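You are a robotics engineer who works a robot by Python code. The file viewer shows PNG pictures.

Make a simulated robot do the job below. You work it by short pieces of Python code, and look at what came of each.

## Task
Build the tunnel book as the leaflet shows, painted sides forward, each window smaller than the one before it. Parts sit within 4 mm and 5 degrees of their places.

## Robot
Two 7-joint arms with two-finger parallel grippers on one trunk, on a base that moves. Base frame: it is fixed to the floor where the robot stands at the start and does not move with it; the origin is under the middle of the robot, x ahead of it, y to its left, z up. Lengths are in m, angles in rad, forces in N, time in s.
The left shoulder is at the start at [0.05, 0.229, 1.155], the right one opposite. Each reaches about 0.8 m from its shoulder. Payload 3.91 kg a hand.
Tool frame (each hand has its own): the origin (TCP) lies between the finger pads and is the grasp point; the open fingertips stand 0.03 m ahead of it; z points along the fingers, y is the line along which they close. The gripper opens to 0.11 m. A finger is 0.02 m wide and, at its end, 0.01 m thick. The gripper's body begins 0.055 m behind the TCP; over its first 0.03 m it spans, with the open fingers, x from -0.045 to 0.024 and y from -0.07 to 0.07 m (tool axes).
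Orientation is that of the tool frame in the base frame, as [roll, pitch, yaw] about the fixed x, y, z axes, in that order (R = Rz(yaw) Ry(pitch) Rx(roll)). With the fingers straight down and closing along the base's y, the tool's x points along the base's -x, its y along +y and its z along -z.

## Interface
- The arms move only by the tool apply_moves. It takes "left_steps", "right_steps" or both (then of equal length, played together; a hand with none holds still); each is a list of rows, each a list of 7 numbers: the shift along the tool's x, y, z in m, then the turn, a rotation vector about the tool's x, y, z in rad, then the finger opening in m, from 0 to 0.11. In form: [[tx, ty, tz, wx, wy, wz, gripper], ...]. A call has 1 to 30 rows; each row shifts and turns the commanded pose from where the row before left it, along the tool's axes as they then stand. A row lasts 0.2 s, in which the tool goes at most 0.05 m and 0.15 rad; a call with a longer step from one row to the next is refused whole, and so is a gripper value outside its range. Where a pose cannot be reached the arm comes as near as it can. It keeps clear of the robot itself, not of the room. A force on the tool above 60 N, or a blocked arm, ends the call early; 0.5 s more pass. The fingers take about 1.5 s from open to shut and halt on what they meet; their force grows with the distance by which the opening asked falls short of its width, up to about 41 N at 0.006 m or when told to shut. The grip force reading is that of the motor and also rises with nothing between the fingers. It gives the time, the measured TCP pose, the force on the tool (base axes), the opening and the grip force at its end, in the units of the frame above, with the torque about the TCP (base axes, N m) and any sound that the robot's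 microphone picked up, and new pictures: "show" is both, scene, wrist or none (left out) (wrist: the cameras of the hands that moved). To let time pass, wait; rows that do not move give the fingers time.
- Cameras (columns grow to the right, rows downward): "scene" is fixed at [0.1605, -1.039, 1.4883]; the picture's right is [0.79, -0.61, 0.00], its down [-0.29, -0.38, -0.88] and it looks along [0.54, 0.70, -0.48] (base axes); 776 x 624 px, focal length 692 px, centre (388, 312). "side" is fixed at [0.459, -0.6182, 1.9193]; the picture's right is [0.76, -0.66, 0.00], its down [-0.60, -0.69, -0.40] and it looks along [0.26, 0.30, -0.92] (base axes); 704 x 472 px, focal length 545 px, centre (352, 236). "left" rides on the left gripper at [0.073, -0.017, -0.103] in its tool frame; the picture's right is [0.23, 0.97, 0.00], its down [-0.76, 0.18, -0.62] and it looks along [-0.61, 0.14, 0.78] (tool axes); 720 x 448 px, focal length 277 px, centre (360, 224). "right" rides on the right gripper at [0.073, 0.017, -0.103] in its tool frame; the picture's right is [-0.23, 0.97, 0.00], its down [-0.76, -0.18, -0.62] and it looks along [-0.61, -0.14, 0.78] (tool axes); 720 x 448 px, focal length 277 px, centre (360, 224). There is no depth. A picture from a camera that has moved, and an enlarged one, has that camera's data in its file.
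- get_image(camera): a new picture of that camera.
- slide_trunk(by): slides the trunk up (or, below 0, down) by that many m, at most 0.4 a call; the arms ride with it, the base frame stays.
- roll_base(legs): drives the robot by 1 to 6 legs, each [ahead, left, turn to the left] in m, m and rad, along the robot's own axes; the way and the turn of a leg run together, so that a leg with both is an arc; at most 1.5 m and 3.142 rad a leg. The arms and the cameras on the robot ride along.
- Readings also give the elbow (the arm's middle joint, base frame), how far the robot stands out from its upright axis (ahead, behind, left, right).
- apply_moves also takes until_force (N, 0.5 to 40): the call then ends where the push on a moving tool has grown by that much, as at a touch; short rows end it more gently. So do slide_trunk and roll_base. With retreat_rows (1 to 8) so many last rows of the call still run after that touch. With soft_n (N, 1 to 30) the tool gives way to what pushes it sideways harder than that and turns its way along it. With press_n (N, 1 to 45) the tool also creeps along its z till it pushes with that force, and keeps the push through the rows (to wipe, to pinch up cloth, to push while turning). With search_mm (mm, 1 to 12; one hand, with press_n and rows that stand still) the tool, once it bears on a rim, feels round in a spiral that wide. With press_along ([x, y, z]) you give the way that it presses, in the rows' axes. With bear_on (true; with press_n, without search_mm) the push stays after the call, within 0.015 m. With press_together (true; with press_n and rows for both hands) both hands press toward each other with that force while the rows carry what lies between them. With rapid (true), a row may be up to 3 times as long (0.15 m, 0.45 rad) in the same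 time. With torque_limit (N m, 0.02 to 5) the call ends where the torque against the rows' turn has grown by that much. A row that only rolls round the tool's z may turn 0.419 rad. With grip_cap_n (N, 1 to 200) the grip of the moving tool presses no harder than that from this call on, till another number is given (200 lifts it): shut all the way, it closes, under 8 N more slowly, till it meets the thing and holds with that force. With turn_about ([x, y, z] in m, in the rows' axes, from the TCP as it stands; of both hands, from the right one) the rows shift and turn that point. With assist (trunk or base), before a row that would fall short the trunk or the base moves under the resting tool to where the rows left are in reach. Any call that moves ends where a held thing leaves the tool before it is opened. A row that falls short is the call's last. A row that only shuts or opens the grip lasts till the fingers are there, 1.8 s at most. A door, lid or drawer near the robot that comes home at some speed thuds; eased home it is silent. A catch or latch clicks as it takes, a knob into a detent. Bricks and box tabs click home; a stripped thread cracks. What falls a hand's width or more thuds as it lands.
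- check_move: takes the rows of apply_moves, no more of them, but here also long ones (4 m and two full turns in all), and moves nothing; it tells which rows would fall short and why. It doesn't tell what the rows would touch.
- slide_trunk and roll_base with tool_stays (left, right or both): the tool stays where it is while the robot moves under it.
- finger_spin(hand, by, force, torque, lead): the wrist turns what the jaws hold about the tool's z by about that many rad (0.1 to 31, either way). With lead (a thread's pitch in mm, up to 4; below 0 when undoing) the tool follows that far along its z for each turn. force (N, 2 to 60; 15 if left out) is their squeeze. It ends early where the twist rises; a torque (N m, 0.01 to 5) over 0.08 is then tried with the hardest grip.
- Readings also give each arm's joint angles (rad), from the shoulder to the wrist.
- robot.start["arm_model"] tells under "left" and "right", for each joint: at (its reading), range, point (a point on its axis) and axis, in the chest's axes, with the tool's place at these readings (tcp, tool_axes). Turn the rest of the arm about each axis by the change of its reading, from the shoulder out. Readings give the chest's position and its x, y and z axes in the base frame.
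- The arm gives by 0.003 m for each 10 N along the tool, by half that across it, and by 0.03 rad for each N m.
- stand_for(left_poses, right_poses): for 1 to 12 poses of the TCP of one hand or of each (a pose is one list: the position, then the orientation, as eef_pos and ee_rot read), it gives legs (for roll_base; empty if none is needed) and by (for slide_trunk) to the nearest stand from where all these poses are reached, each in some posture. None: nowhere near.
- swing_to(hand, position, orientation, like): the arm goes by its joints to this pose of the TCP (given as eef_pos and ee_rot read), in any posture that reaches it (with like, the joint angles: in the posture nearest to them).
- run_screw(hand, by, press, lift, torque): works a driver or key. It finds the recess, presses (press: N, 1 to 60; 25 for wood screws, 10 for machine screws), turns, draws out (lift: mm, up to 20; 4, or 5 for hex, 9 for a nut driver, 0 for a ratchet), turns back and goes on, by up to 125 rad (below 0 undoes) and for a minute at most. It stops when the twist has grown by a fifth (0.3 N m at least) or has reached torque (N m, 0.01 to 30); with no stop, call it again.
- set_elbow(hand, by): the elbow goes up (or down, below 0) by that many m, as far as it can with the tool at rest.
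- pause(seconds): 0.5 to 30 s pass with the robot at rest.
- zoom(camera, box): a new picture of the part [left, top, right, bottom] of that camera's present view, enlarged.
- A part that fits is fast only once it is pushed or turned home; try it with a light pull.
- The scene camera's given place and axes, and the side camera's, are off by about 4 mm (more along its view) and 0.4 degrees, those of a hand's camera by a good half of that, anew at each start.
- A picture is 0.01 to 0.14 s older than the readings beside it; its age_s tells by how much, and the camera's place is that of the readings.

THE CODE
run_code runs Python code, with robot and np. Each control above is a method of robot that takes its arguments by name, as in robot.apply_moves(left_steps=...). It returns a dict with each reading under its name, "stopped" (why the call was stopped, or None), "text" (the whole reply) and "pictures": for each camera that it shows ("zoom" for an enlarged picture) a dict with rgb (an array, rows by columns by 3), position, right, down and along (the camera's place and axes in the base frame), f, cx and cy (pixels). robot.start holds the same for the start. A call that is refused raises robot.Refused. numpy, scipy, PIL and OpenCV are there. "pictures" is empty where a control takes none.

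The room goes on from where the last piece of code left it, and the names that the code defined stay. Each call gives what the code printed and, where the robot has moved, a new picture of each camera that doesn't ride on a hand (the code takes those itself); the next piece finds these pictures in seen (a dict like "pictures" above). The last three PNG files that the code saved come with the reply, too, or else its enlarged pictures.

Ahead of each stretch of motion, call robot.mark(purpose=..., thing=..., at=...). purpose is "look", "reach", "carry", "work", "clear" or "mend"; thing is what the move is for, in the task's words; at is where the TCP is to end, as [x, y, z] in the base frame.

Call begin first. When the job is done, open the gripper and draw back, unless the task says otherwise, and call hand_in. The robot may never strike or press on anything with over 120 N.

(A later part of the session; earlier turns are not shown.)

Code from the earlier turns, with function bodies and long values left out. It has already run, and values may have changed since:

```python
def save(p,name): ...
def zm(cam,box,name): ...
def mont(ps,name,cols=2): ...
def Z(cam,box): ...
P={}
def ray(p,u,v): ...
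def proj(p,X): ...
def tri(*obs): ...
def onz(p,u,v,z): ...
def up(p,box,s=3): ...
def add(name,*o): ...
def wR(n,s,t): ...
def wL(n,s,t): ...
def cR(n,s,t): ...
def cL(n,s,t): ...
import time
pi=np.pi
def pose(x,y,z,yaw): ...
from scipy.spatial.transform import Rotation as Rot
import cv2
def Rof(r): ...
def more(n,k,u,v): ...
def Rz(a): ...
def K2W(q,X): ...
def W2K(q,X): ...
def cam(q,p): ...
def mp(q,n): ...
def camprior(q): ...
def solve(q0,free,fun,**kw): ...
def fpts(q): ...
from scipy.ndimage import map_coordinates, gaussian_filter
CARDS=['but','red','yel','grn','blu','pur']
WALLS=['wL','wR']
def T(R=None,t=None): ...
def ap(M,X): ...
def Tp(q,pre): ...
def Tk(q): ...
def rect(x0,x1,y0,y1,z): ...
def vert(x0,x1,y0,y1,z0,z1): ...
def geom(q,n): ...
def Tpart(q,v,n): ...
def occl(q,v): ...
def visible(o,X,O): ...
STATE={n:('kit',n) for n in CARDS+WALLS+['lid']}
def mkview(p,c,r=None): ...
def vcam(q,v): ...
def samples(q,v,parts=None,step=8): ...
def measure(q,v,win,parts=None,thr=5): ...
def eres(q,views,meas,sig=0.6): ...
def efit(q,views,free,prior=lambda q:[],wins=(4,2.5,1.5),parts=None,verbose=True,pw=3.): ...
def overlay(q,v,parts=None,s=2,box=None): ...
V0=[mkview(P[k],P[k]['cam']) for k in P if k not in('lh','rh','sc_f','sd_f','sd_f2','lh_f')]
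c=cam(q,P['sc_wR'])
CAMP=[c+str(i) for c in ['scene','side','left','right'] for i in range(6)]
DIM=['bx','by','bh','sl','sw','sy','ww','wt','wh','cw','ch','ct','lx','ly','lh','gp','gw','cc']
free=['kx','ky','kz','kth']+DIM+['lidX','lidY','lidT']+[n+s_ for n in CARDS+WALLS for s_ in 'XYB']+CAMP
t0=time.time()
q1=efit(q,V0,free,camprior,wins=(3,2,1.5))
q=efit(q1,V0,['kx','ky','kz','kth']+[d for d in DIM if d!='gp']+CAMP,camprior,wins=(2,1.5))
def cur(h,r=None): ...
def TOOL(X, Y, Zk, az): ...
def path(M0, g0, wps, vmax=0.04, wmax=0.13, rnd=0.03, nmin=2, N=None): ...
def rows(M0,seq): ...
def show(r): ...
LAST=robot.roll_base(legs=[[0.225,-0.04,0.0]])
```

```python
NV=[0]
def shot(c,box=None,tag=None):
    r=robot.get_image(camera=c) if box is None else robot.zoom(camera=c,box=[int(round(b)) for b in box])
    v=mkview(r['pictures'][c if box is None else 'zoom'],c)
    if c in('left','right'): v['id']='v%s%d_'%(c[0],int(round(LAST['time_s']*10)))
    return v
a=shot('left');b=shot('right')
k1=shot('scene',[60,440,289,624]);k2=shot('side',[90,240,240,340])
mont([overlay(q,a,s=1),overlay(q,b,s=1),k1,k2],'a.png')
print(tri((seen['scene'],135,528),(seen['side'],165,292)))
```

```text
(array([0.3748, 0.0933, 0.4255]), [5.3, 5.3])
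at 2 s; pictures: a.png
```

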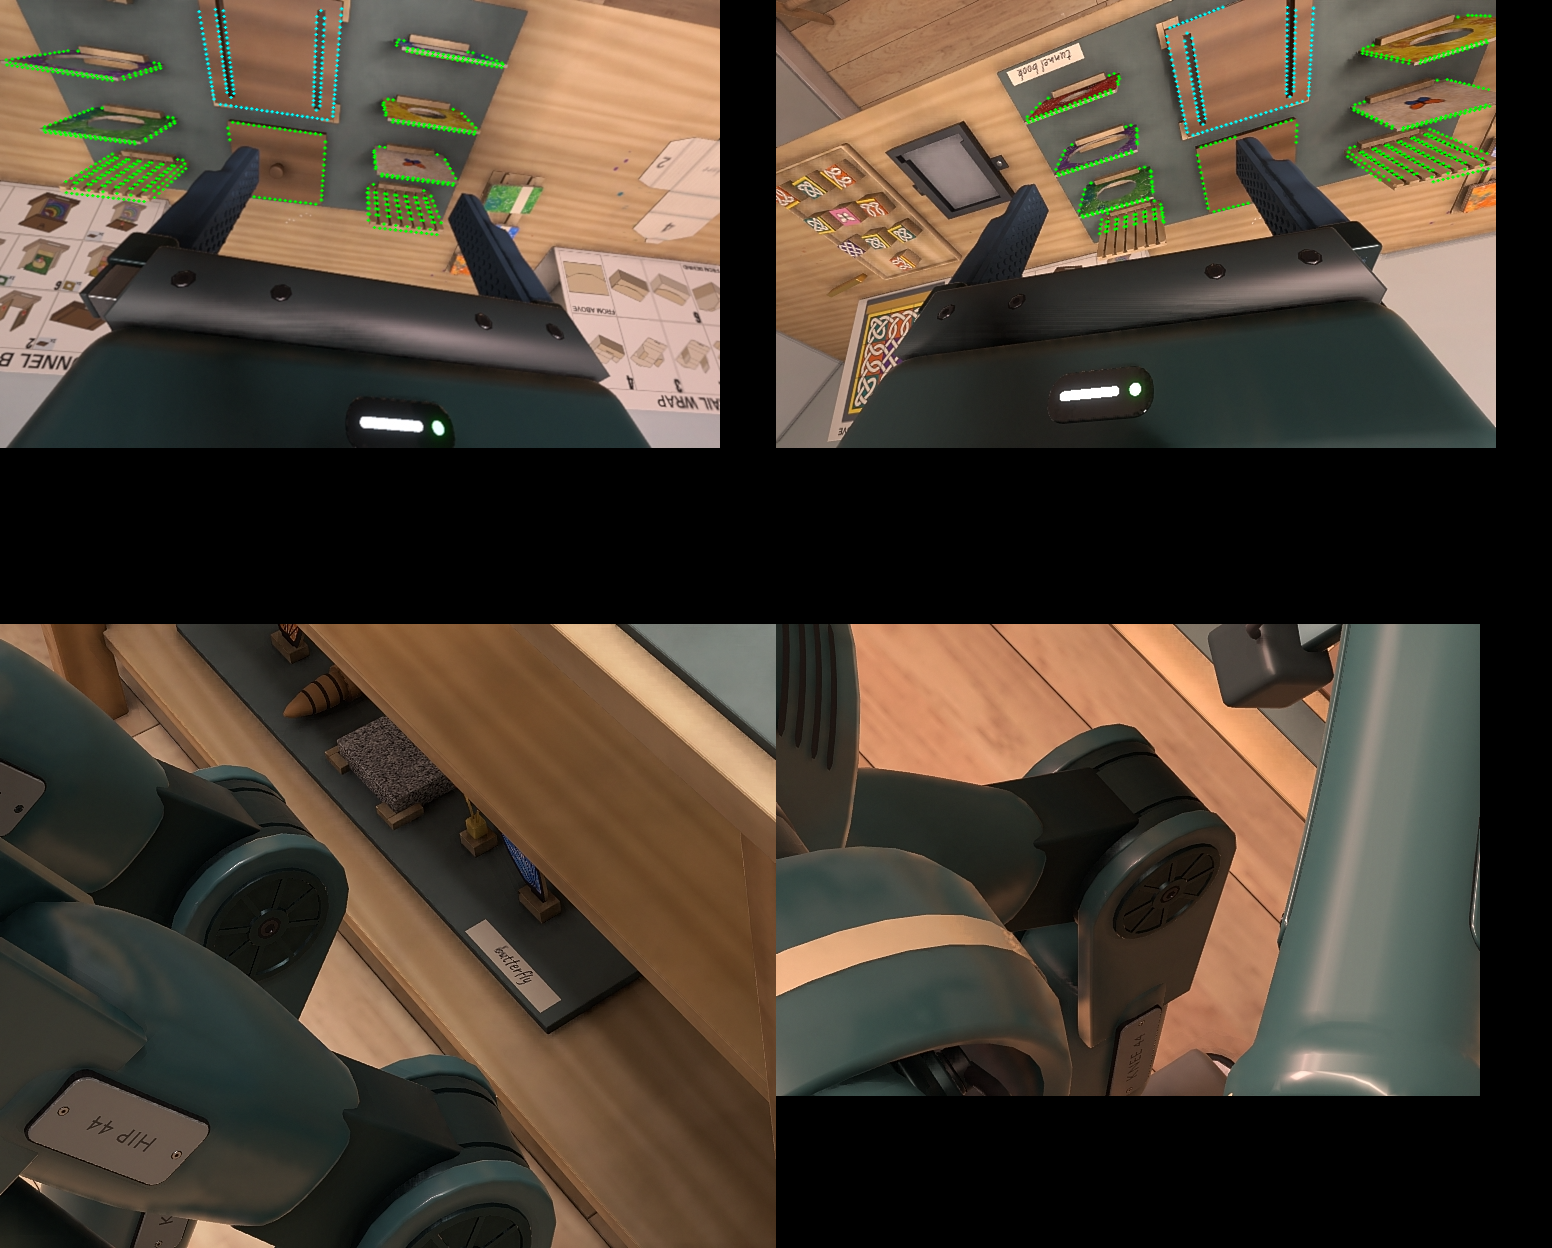

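```python
print(onz(P['rh'],362,92,0), onz(P['lh'],277,68,0))
for v in V0:
    if v['cam'] in('left','right'): v['id']='v%s0_'%v['cam'][0]
VA=[shot('left',b) for b in ([0,0,360,224],[190,0,550,240])]+[shot('right',b) for b in ([220,30,540,260],[400,0,720,200])]
def vids(views,q):
    ids=sorted({v['id'] for v in views if v.get('id')}); ks=[i+s for i in ids for s in 'XYZABT']
    for k in ks: q.setdefault(k,0.)
    return ks
def vprior(ks,sp=.0005,sr=.001): return lambda q:[q[k]/(sp if k[-1] in 'XYZ' else sr) for k in ks]
ks=vids(V0+VA,q); vp=vprior(ks)
q=efit(q,V0+VA,['kx','ky','kz','kth']+CAMP+ks,lambda q:camprior(q)+vp(q),wins=(5,3,1.5))
AZ={'left':-pi/2,'right':pi/2}; SG={'left':1,'right':-1}
ZW=q['wh']-0.005
seqs={}
for h in ('left','right'):
    s=SG[h]
    seqs[h]=path(cur(h),.11,[(TOOL(.185,.215*s,.25,AZ[h]),.04),(TOOL(.185,.215*s,ZW+.06,AZ[h]),.035)],N=16)
print(robot.check_move(left_steps=rows(cur('left'),seqs['left']),right_steps=rows(cur('right'),seqs['right']))['text'])
for h in seqs: print(np.round(np.array(rows(cur(h),seqs[h])),3))
```

```text
[ 0.5382 -0.2902  0.    ] [ 0.5507 -0.2898  0.    ]
n 10198 med px 0.144 {'kx': '583.67~1.09', 'ky': '-150.55~0.96', 'kz': '807.14~1.18', 'kth': '94.57~1.18', 'scene0': '0.07~1.29', 'scene1': '2.50~1.05', 'scene2': '8.22~1.20', 'scene3': '-3.51~0.18', 'scene4': '0.23~1.04', 'scene5': '5.96~0.59', 'side0': '1.14~1.14', 'side1': '0.16~1.15', 'side2': '-0.87~1.29', 'side3': '-2.31~0.64', 'side4': '-0.82~0.73', 'side5': '-0.77~1.11', 'left0': '-0.85~0.96', 'left1': '-1.89~0.96', 'left2': '-1.62~1.34', 'left3': '4.53~1.06', 'left4': '2.40~1.19', 'left5': '0.10~1.12', 'right0': '1.38~0.98', 'right1': '1.71~0.94', 'right2': '-2.17~1.32', 'right3': '-1.64~1.08', 'right4': '0.17~1.17', 'right5': '1.83~1.16', 'vl0_X': '-0.32~0.41',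 'vl0_Y': '0.01~0.42', 'vl0_Z': '-0.33~0.41', 'vl0_A': '-0.04~0.80', 'vl0_B': '0.83~0.84', 'vl0_T': '0.38~0.74', 'vl16_X': '0.10~0.41', 'vl16_Y': '-0.18~0.42', 'vl16_Z': '0.24~0.40', 'vl16_A': '0.22~0.81', 'vl16_B': '0.17~0.83', 'vl16_T': '-0.09~0.74', 'vr0_X': '0.48~0.42', 'vr0_Y': '0.14~0.43', 'vr0_Z': '-0.39~0.41', 'vr0_A': '-0.38~0.82', 'vr0_B': '-0.44~0.86', 'vr0_T': '0.35~0.77', 'vr16_X': '-0.33~0.41', 'vr16_Y': '0.01~0.42', 'vr16_Z': '0.62~0.41', 'vr16_A': '0.55~0.81', 'vr16_B': '0.06~0.83', 'vr16_T': '-0.63~0.76'}
every row is in reach
[[-0.005  0.003  0.003  0.    -0.    -0.047  0.108]
 [-0.011  0.007  0.006  0.    -0.    -0.106  0.104]
 [-0.015  0.007  0.007  0.    -0.    -0.136  0.098]
 [-0.016  0.005  0.007  0.    -0.    -0.136  0.092]
 [-0.016  0.003  0.007  0.    -0.    -0.136  0.086]
 [-0.016  0.001  0.007  0.    -0.    -0.136  0.081]
 [-0.016 -0.002  0.007  0.    -0.    -0.136  0.075]
 [-0.016 -0.004  0.007  0.    -0.    -0.136  0.069]
 [-0.015 -0.006  0.008  0.    -0.    -0.136  0.063]
 [-0.014 -0.008  0.008  0.    -0.    -0.136  0.058]
 [-0.013 -0.01   0.008  0.    -0.    -0.136  0.052]
 [-0.012 -0.012  0.008  0.    -0.    -0.136  0.046]
 [-0.008 -0.011  0.013  0.    -0.    -0.114  0.041]
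 [-0.002 -0.003  0.034  0.    -0.    -0.03   0.038]
 [-0.     0.     0.029  0.     0.    -0.     0.036]
 [-0.     0.     0.011  0.     0.    -0.     0.035]]
[[-0.007 -0.002  0.002 -0.    -0.     0.043  0.108]
 [-0.015 -0.003  0.005 -0.    -0.     0.097  0.103]
 [-0.019 -0.002  0.006 -0.    -0.     0.124  0.098]
 [-0.019  0.     0.006 -0.    -0.     0.124  0.092]
 [-0.019  0.003  0.006 -0.    -0.     0.124  0.086]
 [-0.019  0.005  0.006 -0.    -0.     0.124  0.08 ]
 [-0.018  0.007  0.006 -0.    -0.     0.124  0.074]
 [-0.017  0.009  0.006 -0.    -0.     0.124  0.068]
 [-0.016  0.011  0.006 -0.    -0.     0.124  0.063]
 [-0.014  0.013  0.006 -0.    -0.     0.124  0.057]
 [-0.012  0.015  0.006 -0.    -0.     0.124  0.051]
 [-0.011  0.016  0.006 -0.    -0.     0.124  0.045]
 [-0.006  0.013  0.015 -0.    -0.     0.089  0.04 ]
 [-0.001  0.003  0.033 -0.    -0.     0.018  0.037]
 [ 0.     0.     0.026  0.    -0.    -0.     0.036]
 [ 0.     0.     0.01   0.    -0.    -0.     0.035]]
at 2 s; pictures: scene, side, 042_zoom.png, 043_zoom.png, 044_zoom.png
```

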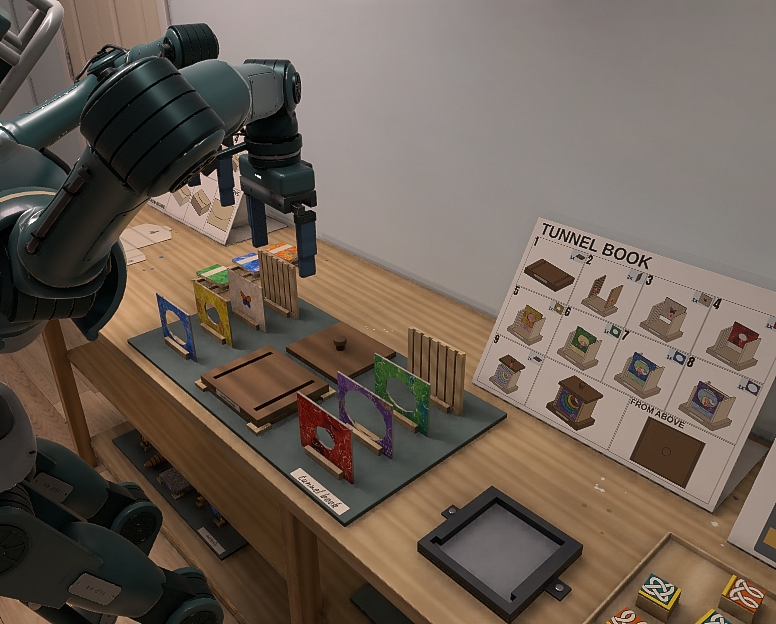

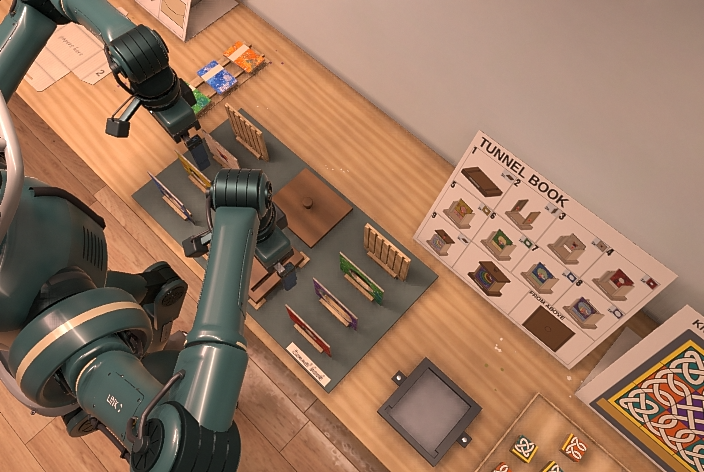

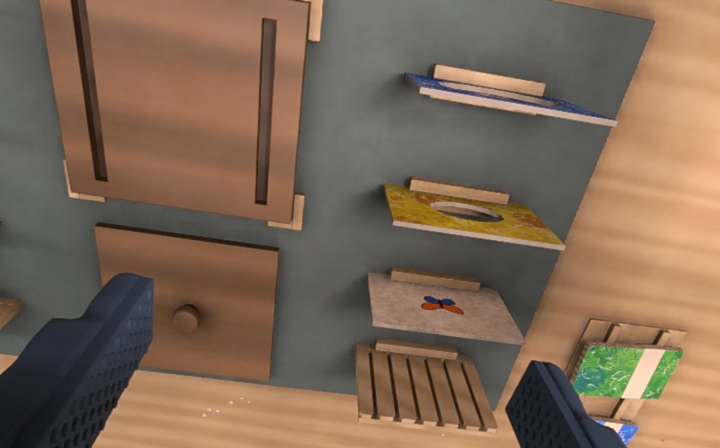

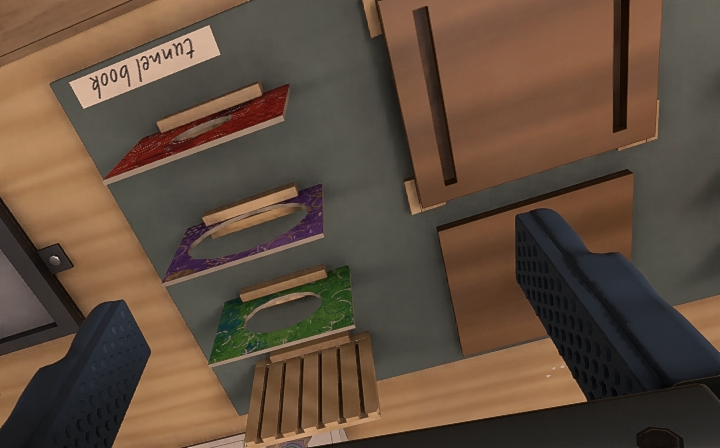

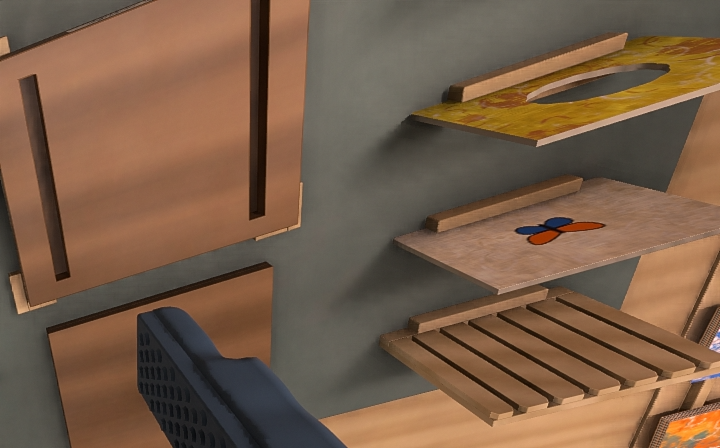

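```python
lb=tri((seen['scene'],472,382),(seen['side'],414,238))[0]; lt=tri((seen['scene'],541,217),(seen['side'],479,130))[0]
print(W2K(q,lb),W2K(q,lt))
CMD={h:cur(h) for h in ('left','right')}; GR={'left':.11,'right':.11}
def go(L=None,R=None,check=True,quiet=False,**kw):
    global LAST
    a={}
    if L is not None: a['left_steps']=rows(CMD['left'],L)
    if R is not None: a['right_steps']=rows(CMD['right'],R)
    if check:
        t=robot.check_move(**a)['text']
        if 'every row is in reach' not in t: print('NOT MOVED:',t); return False
    LAST=robot.apply_moves(**a,**kw)
    for h,s in (('left',L),('right',R)):
        if s is not None:
            CMD[h]=s[-1][0] if not LAST['stopped'] else cur(h); GR[h]=s[-1][1]
    if not quiet: show(LAST)
    return True
def at(M): return [round(float(x),4) for x in M[:3,3]]
assert W2K(q,lb)[0]>0.27
robot.mark(purpose='reach',thing='side walls',at=at(seqs['left'][-1][0]))
go(seqs['left'],seqs['right'])
a=shot('left');b=shot('right')
mont([overlay(q,a,s=2),overlay(q,b,s=2)],'a.png',cols=1)
```

```text
[ 0.2752 -0.2208  0.0041] [ 0.4195 -0.2224  0.2677]
t 5.3 stopped None
  left kit mm [186.04 213.64 171.76] rpy [-0.0046  0.001  -1.5726] F [1.3, -0.2, 0.2] M [0.01, 0.01, 0.01] grip 0.0352 0.1 q [ 1.75  0.46 -1.79  1.44 -1.39  1.45 -0.53]
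  right kit mm [ 183.16 -214.91  170.26] rpy [-0.0036  0.006   1.5714] F [-0.7, -0.3, 0.1] M [0.02, -0.01, 0.0] grip 0.0354 0.1 q [-1.04  2.55  0.64  1.29 -0.94  1.17 -1.31]
   ["left joints allow a turn about the tool's z of: [2.443, -3.665]", "right joints allow a turn about the tool's z of: [4.189, -1.745]", 'trunk travel left (down, up): [-0.375, 0.128]', 'robot x, y, heading: [0.2253, -0.044, 0.011]', 'chest position: [0.2268, -0.0399, 1.1546]']
at 5 s; pictures: scene, side, a.png
```

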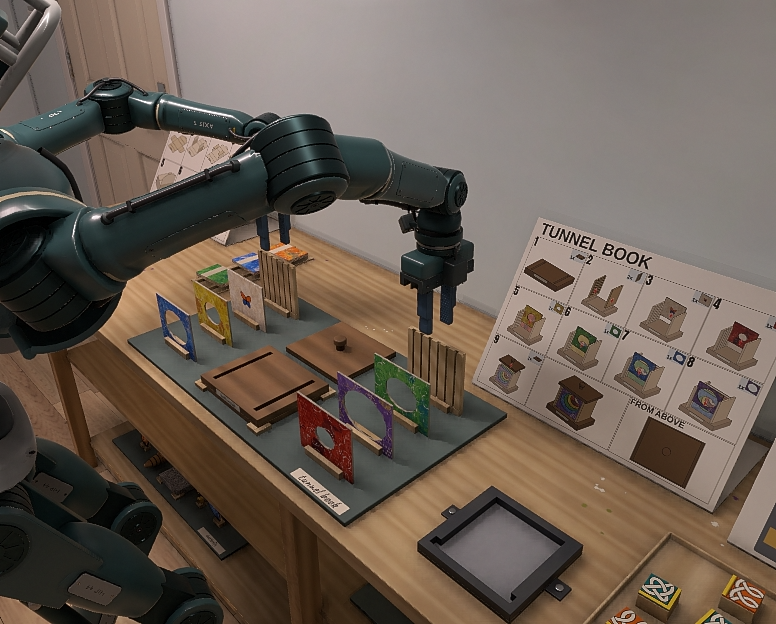

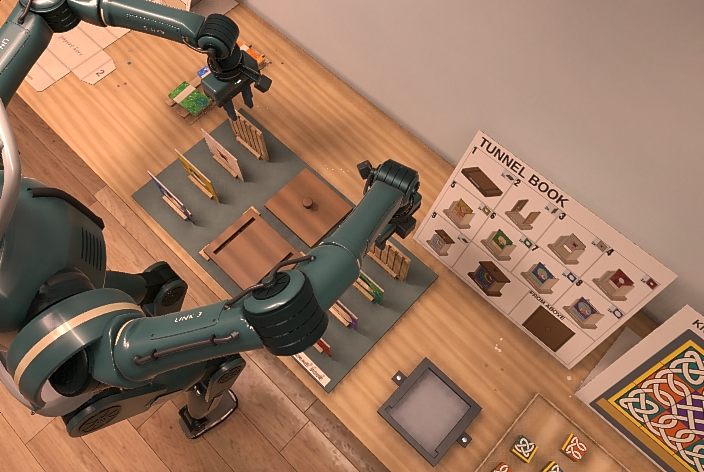

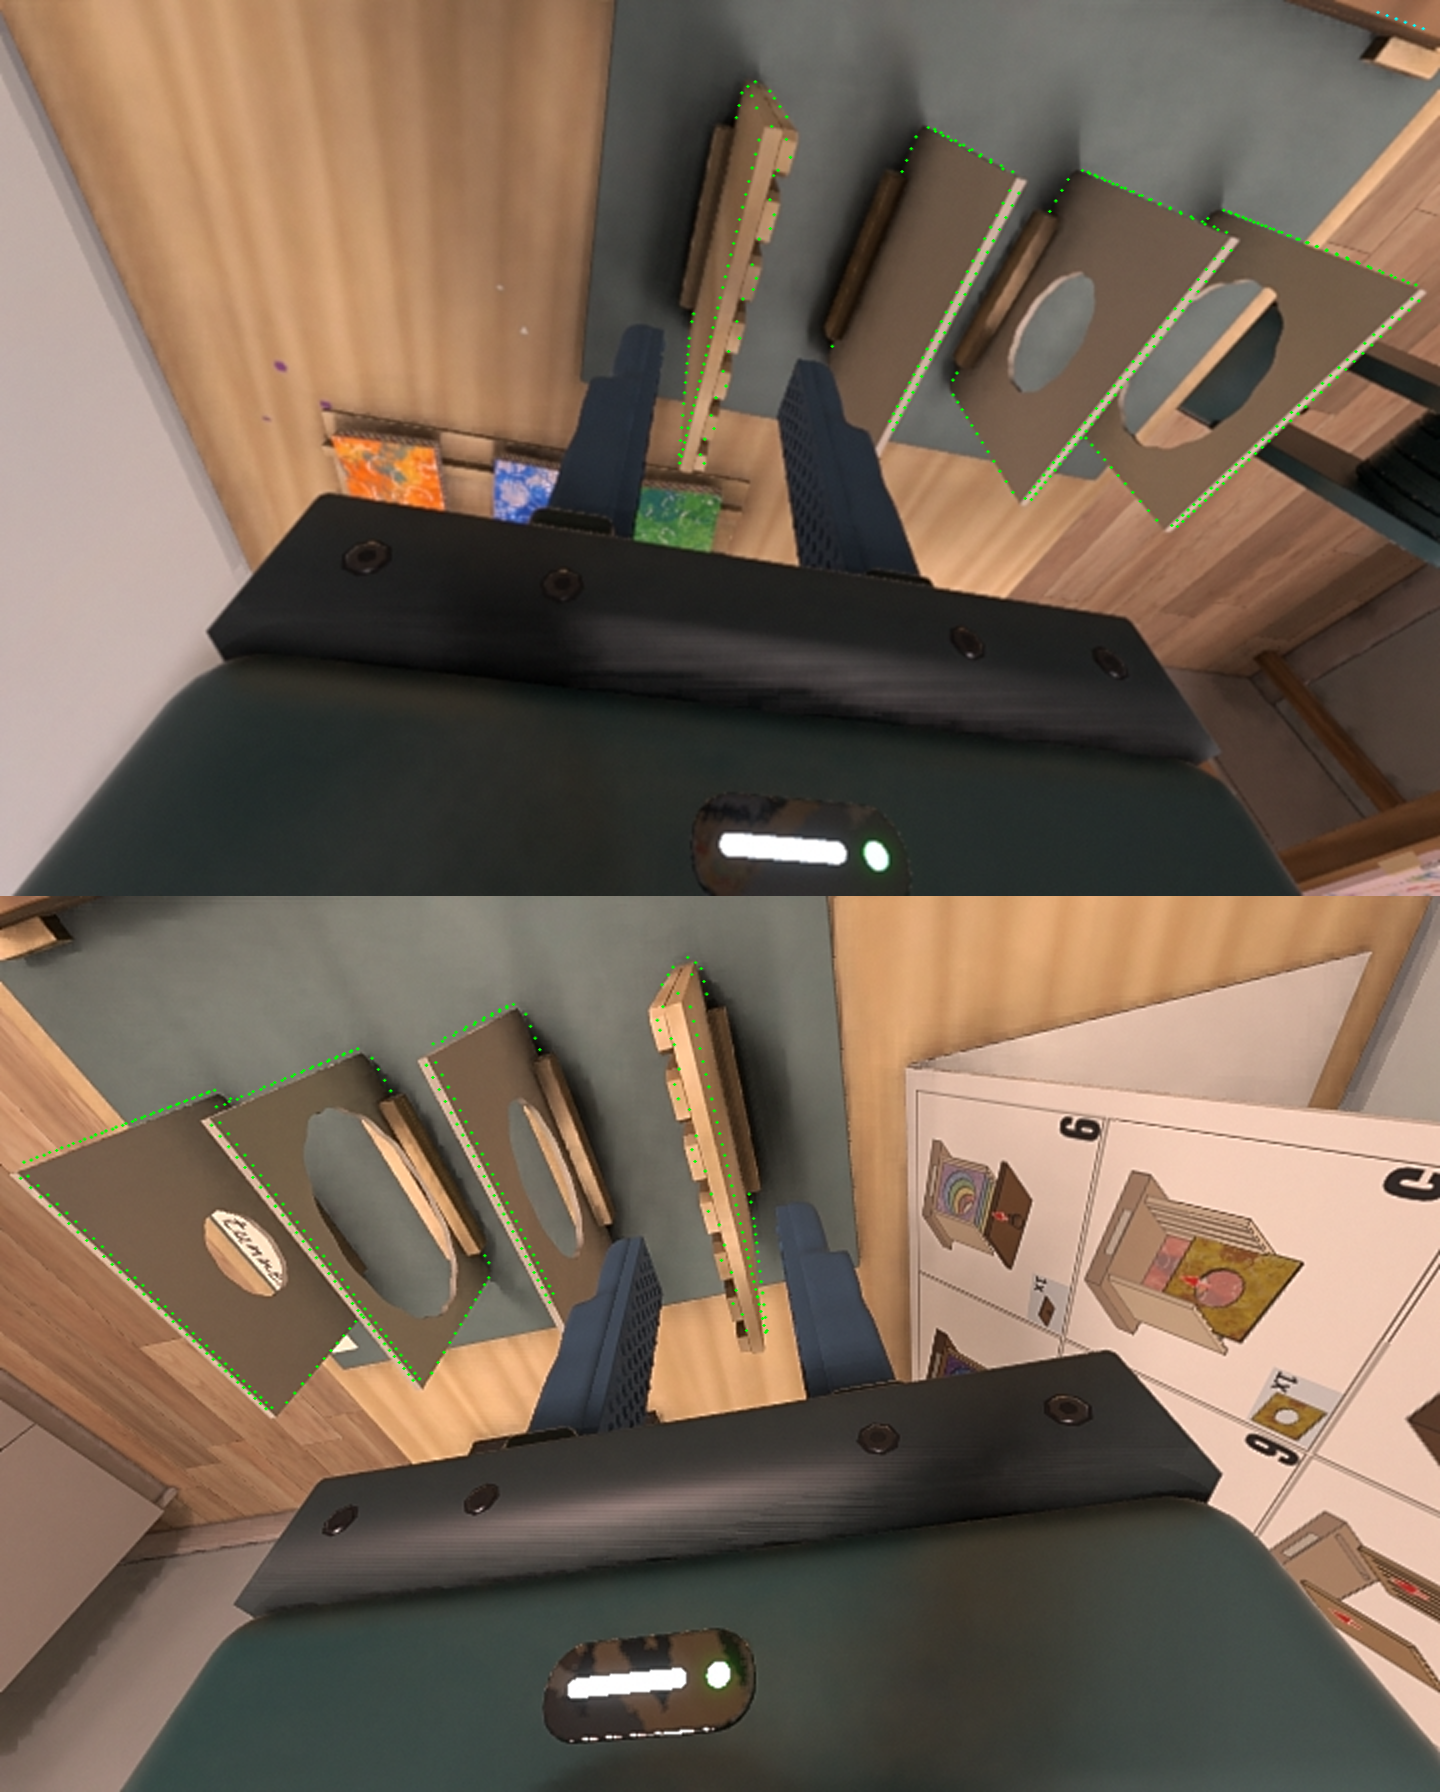

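```python
def coarse(q,vs,rng=0.004,st=0.0005,parts=None):
    k=vs[0]['id']
    for s in 'XYZABT': q.setdefault(k+s,0.)
    pre=[]
    for v in vs:
        g=gaussian_filter(v['rgb'].astype(np.float32),(1.2,1.2,0)); gy,gx=np.gradient(g,axis=(0,1))
        Xs=[];Ns=[]
        for n,I,TT,u,t in samples(q,v,parts):
            E=geom(q,n)[0]; Xs.append(ap(Tpart(q,v,n),E[I,0]+(E[I,1]-E[I,0])*TT[:,None])); Ns.append(np.stack([-t[:,1],t[:,0]],1))
        if Xs: pre.append((vcam(q,v),gx,gy,np.concatenate(Xs),np.concatenate(Ns)))
    best=(-1,None)
    for dx in np.arange(-rng,rng+1e-9,st):
        for dy in np.arange(-rng,rng+1e-9,st):
            for dz in (-.002,-.001,0,.001,.002):
                sc=0
                for c,gx,gy,X,N in pre:
                    u=np.floor(proj(c,X-[dx,dy,dz])).astype(int); x=np.clip(u[:,0],0,gx.shape[1]-1); y=np.clip(u[:,1],0,gx.shape[0]-1)
                    sc+=np.sqrt(np.linalg.norm(gx[y,x]*N[:,:1]+gy[y,x]*N[:,1:],axis=1)).sum()
                if sc>best[0]: best=(sc,(dx,dy,dz))
    for s,d in zip('XYZ',best[1]): q[k+s]+=float(d)
    print('coarse',k,np.round(np.array(best[1])*1000,1))
VBl=[a]+[shot('left',bx) for bx in ([250,20,610,244],[420,40,720,270])]
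VBr=[b]+[shot('right',bx) for bx in ([120,20,480,244],[0,40,300,270])]
for vs in (VBl,VBr):
    coarse(q,vs[:1]); q=efit(q,vs,vids(vs,q),vprior(vids(vs,q),.003,.006),wins=(4,2.5,1.5))
CAL=V0+VA+VBl+VBr
ks=vids(CAL,q); vp=vprior(ks)
q=efit(q,CAL,['kx','ky','kz','kth']+[d for d in DIM if d!='gp']+CAMP+ks,lambda q:camprior(q)+vp(q),wins=(2,1.5))
mont([overlay(q,VBl[1],s=1),overlay(q,VBr[1],s=1)],'a.png')
show(LAST)
```

```text
coarse vl53_ [ 1.  -0.5  1. ]
n 1050 med px 0.177 {'vl53_X': '1.12~0.12', 'vl53_Y': '-0.33~0.24', 'vl53_Z': '0.29~0.21', 'vl53_A': '0.45~1.02', 'vl53_B': '2.31~0.81', 'vl53_T': '1.09~0.51'}
coarse vr53_ [2.  2.5 0. ]
n 1031 med px 0.121 {'vr53_X': '1.58~0.14', 'vr53_Y': '2.15~0.23', 'vr53_Z': '-0.29~0.21', 'vr53_A': '0.71~1.00', 'vr53_B': '-0.18~0.87', 'vr53_T': '0.85~0.48'}
n 12373 med px 0.143 {'kx': '582.55~0.35', 'ky': '-150.76~0.33', 'kz': '807.57~1.11', 'kth': '93.25~0.81', 'bx': '139.65~0.13', 'by': '169.76~0.12', 'bh': '21.80~0.15', 'sl': '116.37~0.37', 'sw': '9.39~0.08', 'sy': '60.50~0.04', 'ww': '115.79~0.09', 'wt': '8.85~0.04', 'wh': '115.62~0.16', 'cw': '119.15~0.06', 'ch': '96.82~0.15', 'ct': '3.08~0.03', 'lx': '133.96~0.10', 'ly': '151.93~0.11', 'lh': '10.72~0.15', 'gw': '3.61~0.05', 'cc': '1.92~0.07', 'scene0': '-2.02~0.86', 'scene1': '2.57~1.00', 'scene2': '6.95~0.65', 'scene3': '-3.58~0.28', 'scene4': '1.46~0.73', 'scene5': '6.57~0.45', 'side0': '-0.14~0.80', 'side1': '0.88~0.90', 'side2': '-1.76~1.06', 'side3': '-2.46~0.65', 'side4': '-0.29~0.65', 'side5': '0.47~0.78', 'left0': '-0.87~0.43', 'left1': '-2.18~0.75', 'left2': '-2.71~0.91', 'left3': '4.31~0.84', 'left4': '2.66~0.84', 'left5': '1.29~0.87', 'right0': '1.25~0.44', 'right1': '0.86~0.75', 'right2': '-3.21~0.91', 'right3': '-1.49~0.85', 'right4': '-0.35~0.83', 'right5': '2.64~0.88',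 'vl0_X': '-0.40~0.40', 'vl0_Y': '-0.01~0.41', 'vl0_Z': '-0.35~0.38', 'vl0_A': '-0.31~0.76', 'vl0_B': '1.05~0.81', 'vl0_T': '0.25~0.67', 'vl16_X': '0.04~0.39', 'vl16_Y': '-0.34~0.39', 'vl16_Z': '0.10~0.35', 'vl16_A': '-0.13~0.77', 'vl16_B': '0.35~0.79', 'vl16_T': '-0.49~0.63', 'vl53_X': '-0.18~0.44', 'vl53_Y': '0.07~0.44', 'vl53_Z': '0.18~0.35', 'vl53_A': '0.32~0.81', 'vl53_B': '0.84~0.79', 'vl53_T': '0.37~0.67', 'vr0_X': '0.64~0.40', 'vr0_Y': '0.09~0.42', 'vr0_Z': '-0.40~0.38', 'vr0_A': '-0.35~0.79', 'vr0_B': '-0.64~0.83', 'vr0_T': '0.17~0.71', 'vr16_X': '-0.29~0.39', 'vr16_Y': '-0.21~0.38', 'vr16_Z': '0.73~0.35', 'vr16_A': '0.40~0.75', 'vr16_B': '-0.09~0.78', 'vr16_T': '-1.01~0.63', 'vr53_X': '0.25~0.42', 'vr53_Y': '0.35~0.44', 'vr53_Z': '-0.13~0.36', 'vr53_A': '0.39~0.81', 'vr53_B': '-0.12~0.79', 'vr53_T': '0.37~0.67'}
t 5.3 stopped None
  left kit mm [186.89 213.99 171.33] rpy [-0.0046  0.001  -1.5713] F [1.3, -0.2, 0.2] M [0.01, 0.01, 0.01] grip 0.0352 0.1 q [ 1.75  0.46 -1.79  1.44 -1.39  1.45 -0.53]
  right kit mm [ 184.57 -214.56  169.83] rpy [-0.0036  0.006   1.5727] F [-0.7, -0.3, 0.1] M [0.02, -0.01, 0.0] grip 0.0354 0.1 q [-1.04  2.55  0.64  1.29 -0.94  1.17 -1.31]
   ["left joints allow a turn about the tool's z of: [2.443, -3.665]", "right joints allow a turn about the tool's z of: [4.189, -1.745]", 'trunk travel left (down, up): [-0.375, 0.128]', 'robot x, y, heading: [0.2253, -0.044, 0.011]', 'chest position: [0.2268, -0.0399, 1.1546]']
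at 5 s; pictures: a.png
```

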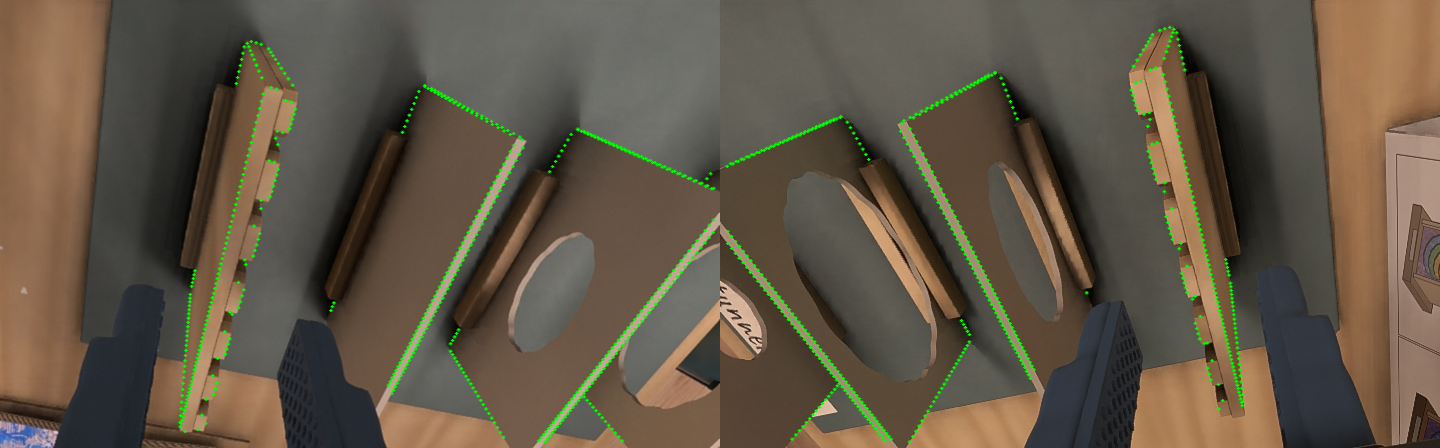

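```python
def comp(h,M):
    # commanded pose that should give the measured pose M, keeping the present servo offset
    m=cur(h); C=CMD[h]
    return T(C[:3,:3]@m[:3,:3].T@M[:3,:3],M[:3,3]+C[:3,3]-m[:3,3])
G={h:TOOL(.185,.215*SG[h],ZW,AZ[h]) for h in SG}
robot.mark(purpose='reach',thing='side walls',at=at(G['left']))
go(*[path(CMD[h],GR[h],[(comp(h,G[h]),.022)],N=5) for h in ('left','right')])
VCl=[shot('left',[200,0,560,224]),shot('left',[360,0,720,270])]; VCr=[shot('right',[160,0,520,224]),shot('right',[0,0,360,270])]
for vs in (VCl,VCr):
    q=efit(q,vs,vids(vs,q),vprior(vids(vs,q),.003,.006),wins=(4,2.5,1.5))
mont([overlay(q,VCl[0],s=1),overlay(q,VCr[0],s=1)],'a.png')
```

```text
t 7.2 stopped None
  left kit mm [182.66 215.99 110.43] rpy [ 0.0066  0.006  -1.5713] F [-0.5, -0.5, -0.1] M [0.0, 0.0, 0.01] grip 0.022 0.1 q [ 1.68  0.45 -1.87  1.46 -1.45  1.33 -0.5 ]
  right kit mm [ 184.45 -215.85  112.83] rpy [-0.0066 -0.007   1.5717] F [-0.3, 0.2, -0.7] M [0.0, 0.0, 0.03] grip 0.0223 0.1 q [-1.15  2.56  0.62  1.27 -0.95  1.06 -1.31]
   ["left joints allow a turn about the tool's z of: [2.443, -3.491]", "right joints allow a turn about the tool's z of: [4.189, -1.571]", 'trunk travel left (down, up): [-0.375, 0.128]', 'robot x, y, heading: [0.2253, -0.044, 0.011]', 'chest position: [0.2268, -0.0402, 1.1527]']
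n 288 med px 0.121 {'vl72_X': '-0.50~0.22', 'vl72_Y': '0.82~0.31', 'vl72_Z': '0.86~0.49', 'vl72_A': '-0.21~1.76', 'vl72_B': '-3.37~2.35', 'vl72_T': '1.95~0.91'}
n 522 med px 0.15 {'vr72_X': '-0.58~0.11', 'vr72_Y': '0.81~0.16', 'vr72_Z': '-0.24~0.21', 'vr72_A': '0.57~1.08', 'vr72_B': '-0.68~1.05', 'vr72_T': '1.75~0.61'}
at 7 s; pictures: scene, side, a.png
```

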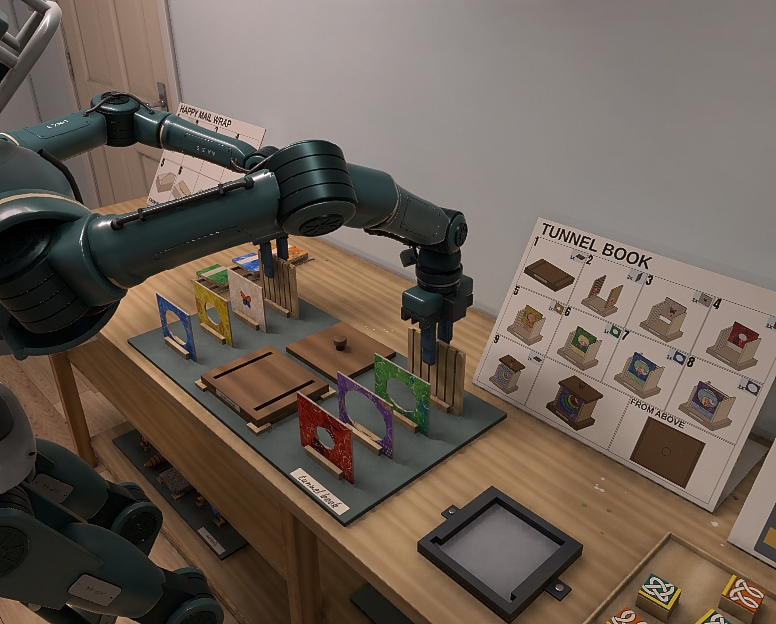

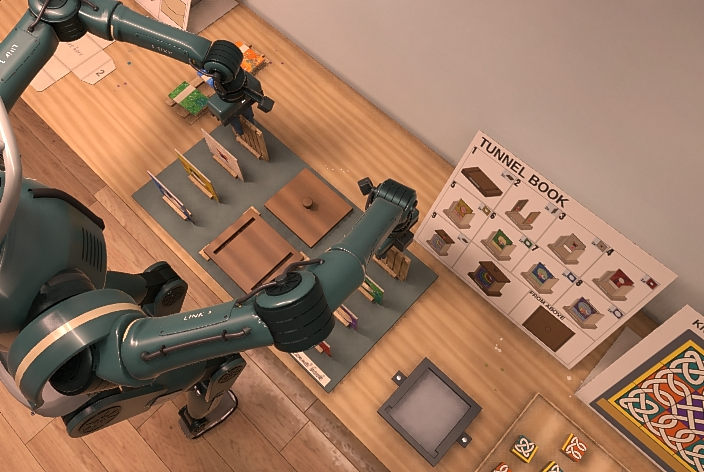

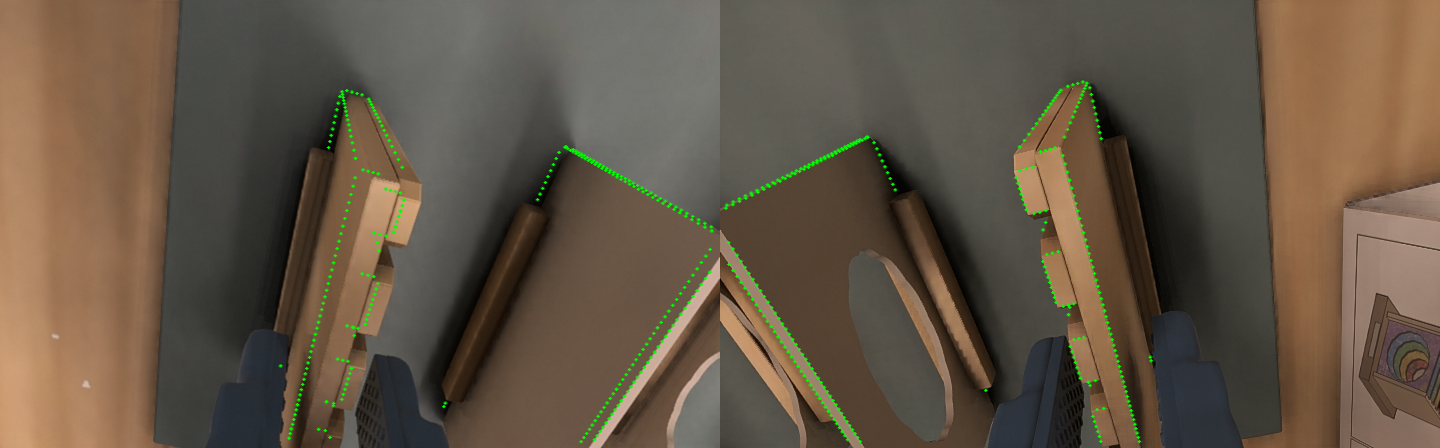

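```python
for s in 'XYZABT': q['vl72_'+s]=0.
o0=overlay(q,VCl[0],s=1)
coarse(q,VCl,rng=0.005)
q=efit(q,VCl,vids(VCl,q),vprior(vids(VCl,q),.003,.01),wins=(8,5,3,1.5))
mont([o0,overlay(q,VCl[0],s=1),overlay(q,VCl[1],s=1)],'a.png')
def camtool(q,c):
    # camera pose in the tool frame, with the calibration
    v=[w for w in CAL if w['cam']==c][0]; k=cam(q,v)
    return np.linalg.inv(v['tool'][c])@T(np.stack([k['right'],k['down'],k['along']],1),k['position'])
def vistool(q,v):
    k=vcam(q,v); return T(np.stack([k['right'],k['down'],k['along']],1),k['position'])@np.linalg.inv(camtool(q,v['cam']))
def kp(M,name='',flip=True):
    M=np.linalg.inv(Tk(q))@M; Rr=M[:3,:3]@(np.diag([1,-1,-1.]) if flip else np.eye(3))
    print(name,'kit mm',np.round(M[:3,3]*1000,2),'rpy mrad',np.round(Rot.from_matrix(Rr).as_euler('xyz')*1000,1))
for v in (VBl[0],VCl[0],VBr[0],VCr[0]):
    kp(vistool(q,v),v['id']+' vis'); kp(v['tool'][v['cam']],v['id']+' read')
    print(np.linalg.inv(v['tool'][v['cam']])@T(np.stack([v['right'],v['down'],v['along']],1),v['position']))
kp(CMD['left'],'cmd');kp(CMD['right'],'cmd')
```

```text
coarse vl72_ [2.5 0.5 0. ]
n 505 med px 0.152 {'vl72_X': '2.48~0.11', 'vl72_Y': '0.54~0.18', 'vl72_Z': '0.12~0.21', 'vl72_A': '-0.17~1.19', 'vl72_B': '-0.83~1.13', 'vl72_T': '0.70~0.71'}
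vl53_ vis kit mm [187.05 213.83 170.89] rpy mrad [   -2.      0.4 -1569.5]
vl53_ read kit mm [186.89 213.99 171.33] rpy mrad [   -4.6     1.  -1571.3]
[[ 0.2282 -0.7619 -0.6061  0.073 ]
 [ 0.9736  0.1804  0.1397 -0.0175]
 [ 0.0029 -0.622   0.7831 -0.101 ]
 [ 0.      0.      0.      1.    ]]
vl72_ vis kit mm [183.89 214.46 111.26] rpy mrad [    7.9     3.2 -1569.1]
vl72_ read kit mm [182.66 215.99 110.43] rpy mrad [    6.6     6.  -1571.3]
[[ 0.2282 -0.7629 -0.6048  0.0743]
 [ 0.9737  0.1786  0.142  -0.0161]
 [-0.0003 -0.6213  0.7835 -0.1024]
 [ 0.      0.      0.      1.    ]]
vr53_ vis kit mm [ 183.29 -215.58  169.64] rpy mrad [  -4.9    1.6 1572.4]
vr53_ read kit mm [ 184.57 -214.56  169.83] rpy mrad [  -3.6    6.  1572.7]
[[-0.2282 -0.7629 -0.605   0.0729]
 [ 0.9736 -0.1787 -0.1419  0.0164]
 [ 0.0001 -0.6214  0.7835 -0.1036]
 [ 0.      0.      0.      1.    ]]
vr72_ vis kit mm [ 183.73 -217.05  112.1 ] rpy mrad [  -6.6   -9.2 1572.9]
vr72_ read kit mm [ 184.45 -215.85  112.83] rpy mrad [  -6.6   -7.  1571.7]
[[-0.2281 -0.7615 -0.6069  0.0724]
 [ 0.9737 -0.1775 -0.1432  0.0178]
 [ 0.0014 -0.6235  0.7817 -0.103 ]
 [ 0.      0.      0.      1.    ]]
cmd kit mm [183.96 216.36 109.4 ] rpy mrad [    4.6    -1.  -1569. ]
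cmd kit mm [ 186.84 -215.09  110.9 ] rpy mrad [   3.6   -6.  1570.1]
at 7 s; pictures: a.png
```

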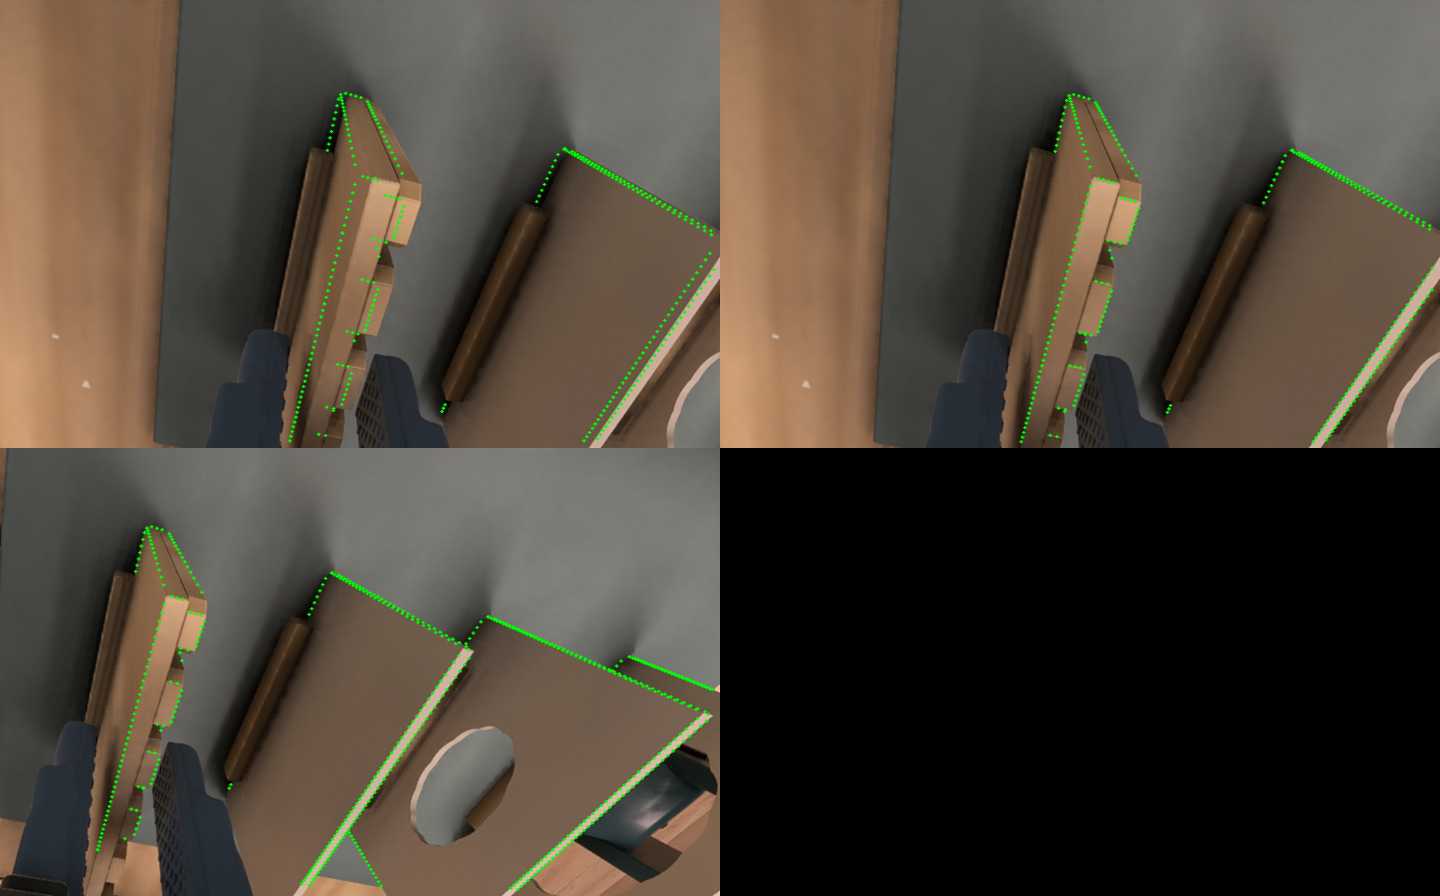

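```python
def CT(v): return T(np.stack([v['right'],v['down'],v['along']],1),v['position'])
def avgT(Ms,w=None): 
    return T(Rot.from_matrix([M[:3,:3] for M in Ms]).mean(w).as_matrix(),np.average([M[:3,3] for M in Ms],0,w))
CAL=CAL+VCl+VCr
Mir=np.diag([1,-1,1,1.]); MirC=np.diag([-1,1,1,1.])
one={v['id']:v for v in CAL if v.get('id')}
Ms=[(np.linalg.inv(v['tool'][v['cam']])@CT(v)) if v['cam']=='left' else Mir@np.linalg.inv(v['tool'][v['cam']])@CT(v)@MirC for v in one.values()]
print(avgT(Ms), np.std([M[:3,3] for M in Ms],0))
NOM={'left':avgT(Ms)}; NOM['left'][:3,3]=[.073,-.017,-.1027]; NOM['right']=Mir@NOM['left']@MirC
def camtool(q,c): return NOM[c]@T(Rot.from_rotvec([q[c+'3'],q[c+'4'],q[c+'5']]).as_matrix(),[q[c+'0'],q[c+'1'],q[c+'2']])
def fuse(v):
    # one nominal pose from the TCP reading and the camera reading
    c=v['cam']; M=avgT([v['tool'][c],CT(v)@np.linalg.inv(NOM[c])]); v['tool']=dict(v['tool']); v['tool'][c]=M; C=M@NOM[c]
    v['position'],v['right'],v['down'],v['along']=C[:3,3],C[:3,0],C[:3,1],C[:3,2]; v['fused']=True
def setvis(q,v,Cw):
    c=cam(q,v); k=v['id']; d=Cw[:3,3]-c['position']; r=Rot.from_matrix(Cw[:3,:3]@CT(c)[:3,:3].T).as_rotvec()
    for s,x in zip('XYZABT',list(d)+list(r)): q[k+s]=float(x)
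old={k:CT(vcam(q,v)) for k,v in one.items()}
for v in CAL:
    if v.get('id') and not v.get('fused'): fuse(v); setvis(q,v,old[v['id']])
_shot=shot
def shot(c,box=None):
    v=_shot(c,box)
    if v.get('id'): fuse(v)
    return v
ks=vids(CAL,q); vp=vprior(ks,.0005,.001)
q=efit(q,CAL,['kx','ky','kz','kth']+CAMP+ks,lambda q:camprior(q)+vp(q),wins=(1.5,1.5))
for v in (VBl[0],VCl[0],VBr[0],VCr[0]):
    kp(vistool(q,v),v['id']+' vis'); kp(v['tool'][v['cam']],v['id']+' read')
kp(CMD['left'],'cmd');kp(CMD['right'],'cmd'); kp(seqs['left'][-1][0],'cmd before');kp(seqs['right'][-1][0],'cmd before')
```

```text
[[ 0.2278 -0.7616 -0.6066  0.0735]
 [ 0.9737  0.1782  0.1418 -0.0173]
 [ 0.0001 -0.623   0.7822 -0.1022]
 [ 0.      0.      0.      1.    ]] [0.0008 0.0006 0.0009]
n 13316 med px 0.144 {'kx': '582.37~0.30', 'ky': '-151.13~0.28', 'kz': '807.84~1.08', 'kth': '93.91~0.74', 'scene0': '-1.31~0.78', 'scene1': '2.46~0.97', 'scene2': '6.58~0.62', 'scene3': '-3.58~0.19', 'scene4': '0.89~0.66', 'scene5': '6.26~0.39', 'side0': '0.22~0.77', 'side1': '0.99~0.87', 'side2': '-2.13~1.04', 'side3': '-2.48~0.63', 'side4': '-0.53~0.63', 'side5': '-0.14~0.71', 'left0': '-1.51~0.36', 'left1': '-2.76~0.73', 'left2': '-2.87~0.89', 'left3': '4.79~0.74', 'left4': '3.00~0.74', 'left5': '0.49~0.79', 'right0': '0.96~0.37', 'right1': '0.93~0.73', 'right2': '-3.57~0.89', 'right3': '-1.46~0.73', 'right4': '0.26~0.72', 'right5': '1.70~0.79', 'vl0_X': '-0.18~0.39', 'vl0_Y': '-0.02~0.41', 'vl0_Z': '-0.35~0.36', 'vl0_A': '0.17~0.74', 'vl0_B': '0.67~0.79', 'vl0_T': '-0.27~0.64', 'vl16_X': '-0.18~0.38', 'vl16_Y': '-0.14~0.38', 'vl16_Z': '0.10~0.33', 'vl16_A': '0.29~0.75', 'vl16_B': '0.38~0.77', 'vl16_T': '-0.40~0.57', 'vl53_X': '-0.90~0.34', 'vl53_Y': '0.21~0.34', 'vl53_Z': '-0.26~0.30', 'vl53_A': '0.41~0.78',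 'vl53_B': '0.17~0.74', 'vl53_T': '0.42~0.63', 'vl72_X': '1.01~0.34', 'vl72_Y': '-0.17~0.34', 'vl72_Z': '0.40~0.30', 'vl72_A': '-0.43~0.82', 'vl72_B': '-0.32~0.79', 'vl72_T': '0.56~0.68', 'vr0_X': '0.42~0.40', 'vr0_Y': '0.06~0.42', 'vr0_Z': '-0.08~0.37', 'vr0_A': '-0.27~0.77', 'vr0_B': '-0.68~0.81', 'vr0_T': '0.19~0.68', 'vr16_X': '-0.30~0.38', 'vr16_Y': '-0.11~0.37', 'vr16_Z': '0.32~0.33', 'vr16_A': '0.29~0.73', 'vr16_B': '-0.39~0.75', 'vr16_T': '-1.03~0.57', 'vr53_X': '0.14~0.33', 'vr53_Y': '0.00~0.34', 'vr53_Z': '0.16~0.31', 'vr53_A': '0.64~0.78', 'vr53_B': '-0.11~0.74', 'vr53_T': '-0.13~0.62', 'vr72_X': '0.02~0.33', 'vr72_Y': '0.12~0.34', 'vr72_Z': '-0.18~0.30', 'vr72_A': '0.08~0.79', 'vr72_B': '0.01~0.77', 'vr72_T': '0.73~0.64'}
vl53_ vis kit mm [186.73 214.52 169.91] rpy mrad [   -3.2     1.1 -1571.3]
vl53_ read kit mm [187.65 214.19 170.14] rpy mrad [   -3.1     0.7 -1571.7]
vl72_ vis kit mm [183.53 215.11 110.31] rpy mrad [    6.9     4.4 -1571.1]
vl72_ read kit mm [182.55 215.43 109.95] rpy mrad [    6.6     4.9 -1571.7]
vr53_ vis kit mm [ 184.5  -214.22  170.03] rpy mrad [  -3.9    4.3 1571.8]
vr53_ read kit mm [ 184.36 -214.28  169.92] rpy mrad [  -3.7    5.  1571.9]
vr72_ vis kit mm [ 184.92 -215.81  112.54] rpy mrad [  -5.8   -6.9 1571.7]
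vr72_ read kit mm [ 184.83 -215.92  112.73] rpy mrad [  -5.8   -6.8 1570.9]
cmd kit mm [184.32 216.59 109.13] rpy mrad [    4.6    -1.  -1569.7]
cmd kit mm [ 186.92 -214.86  110.63] rpy mrad [   3.6   -6.  1569.5]
cmd before kit mm [186.21 215.58 169.88] rpy mrad [    0.      0.  -1570.1]
cmd before kit mm [ 186.49 -214.42  169.88] rpy mrad [   0.     0.  1571.5]
at 7 s; pictures: none, as the robot has not moved
```

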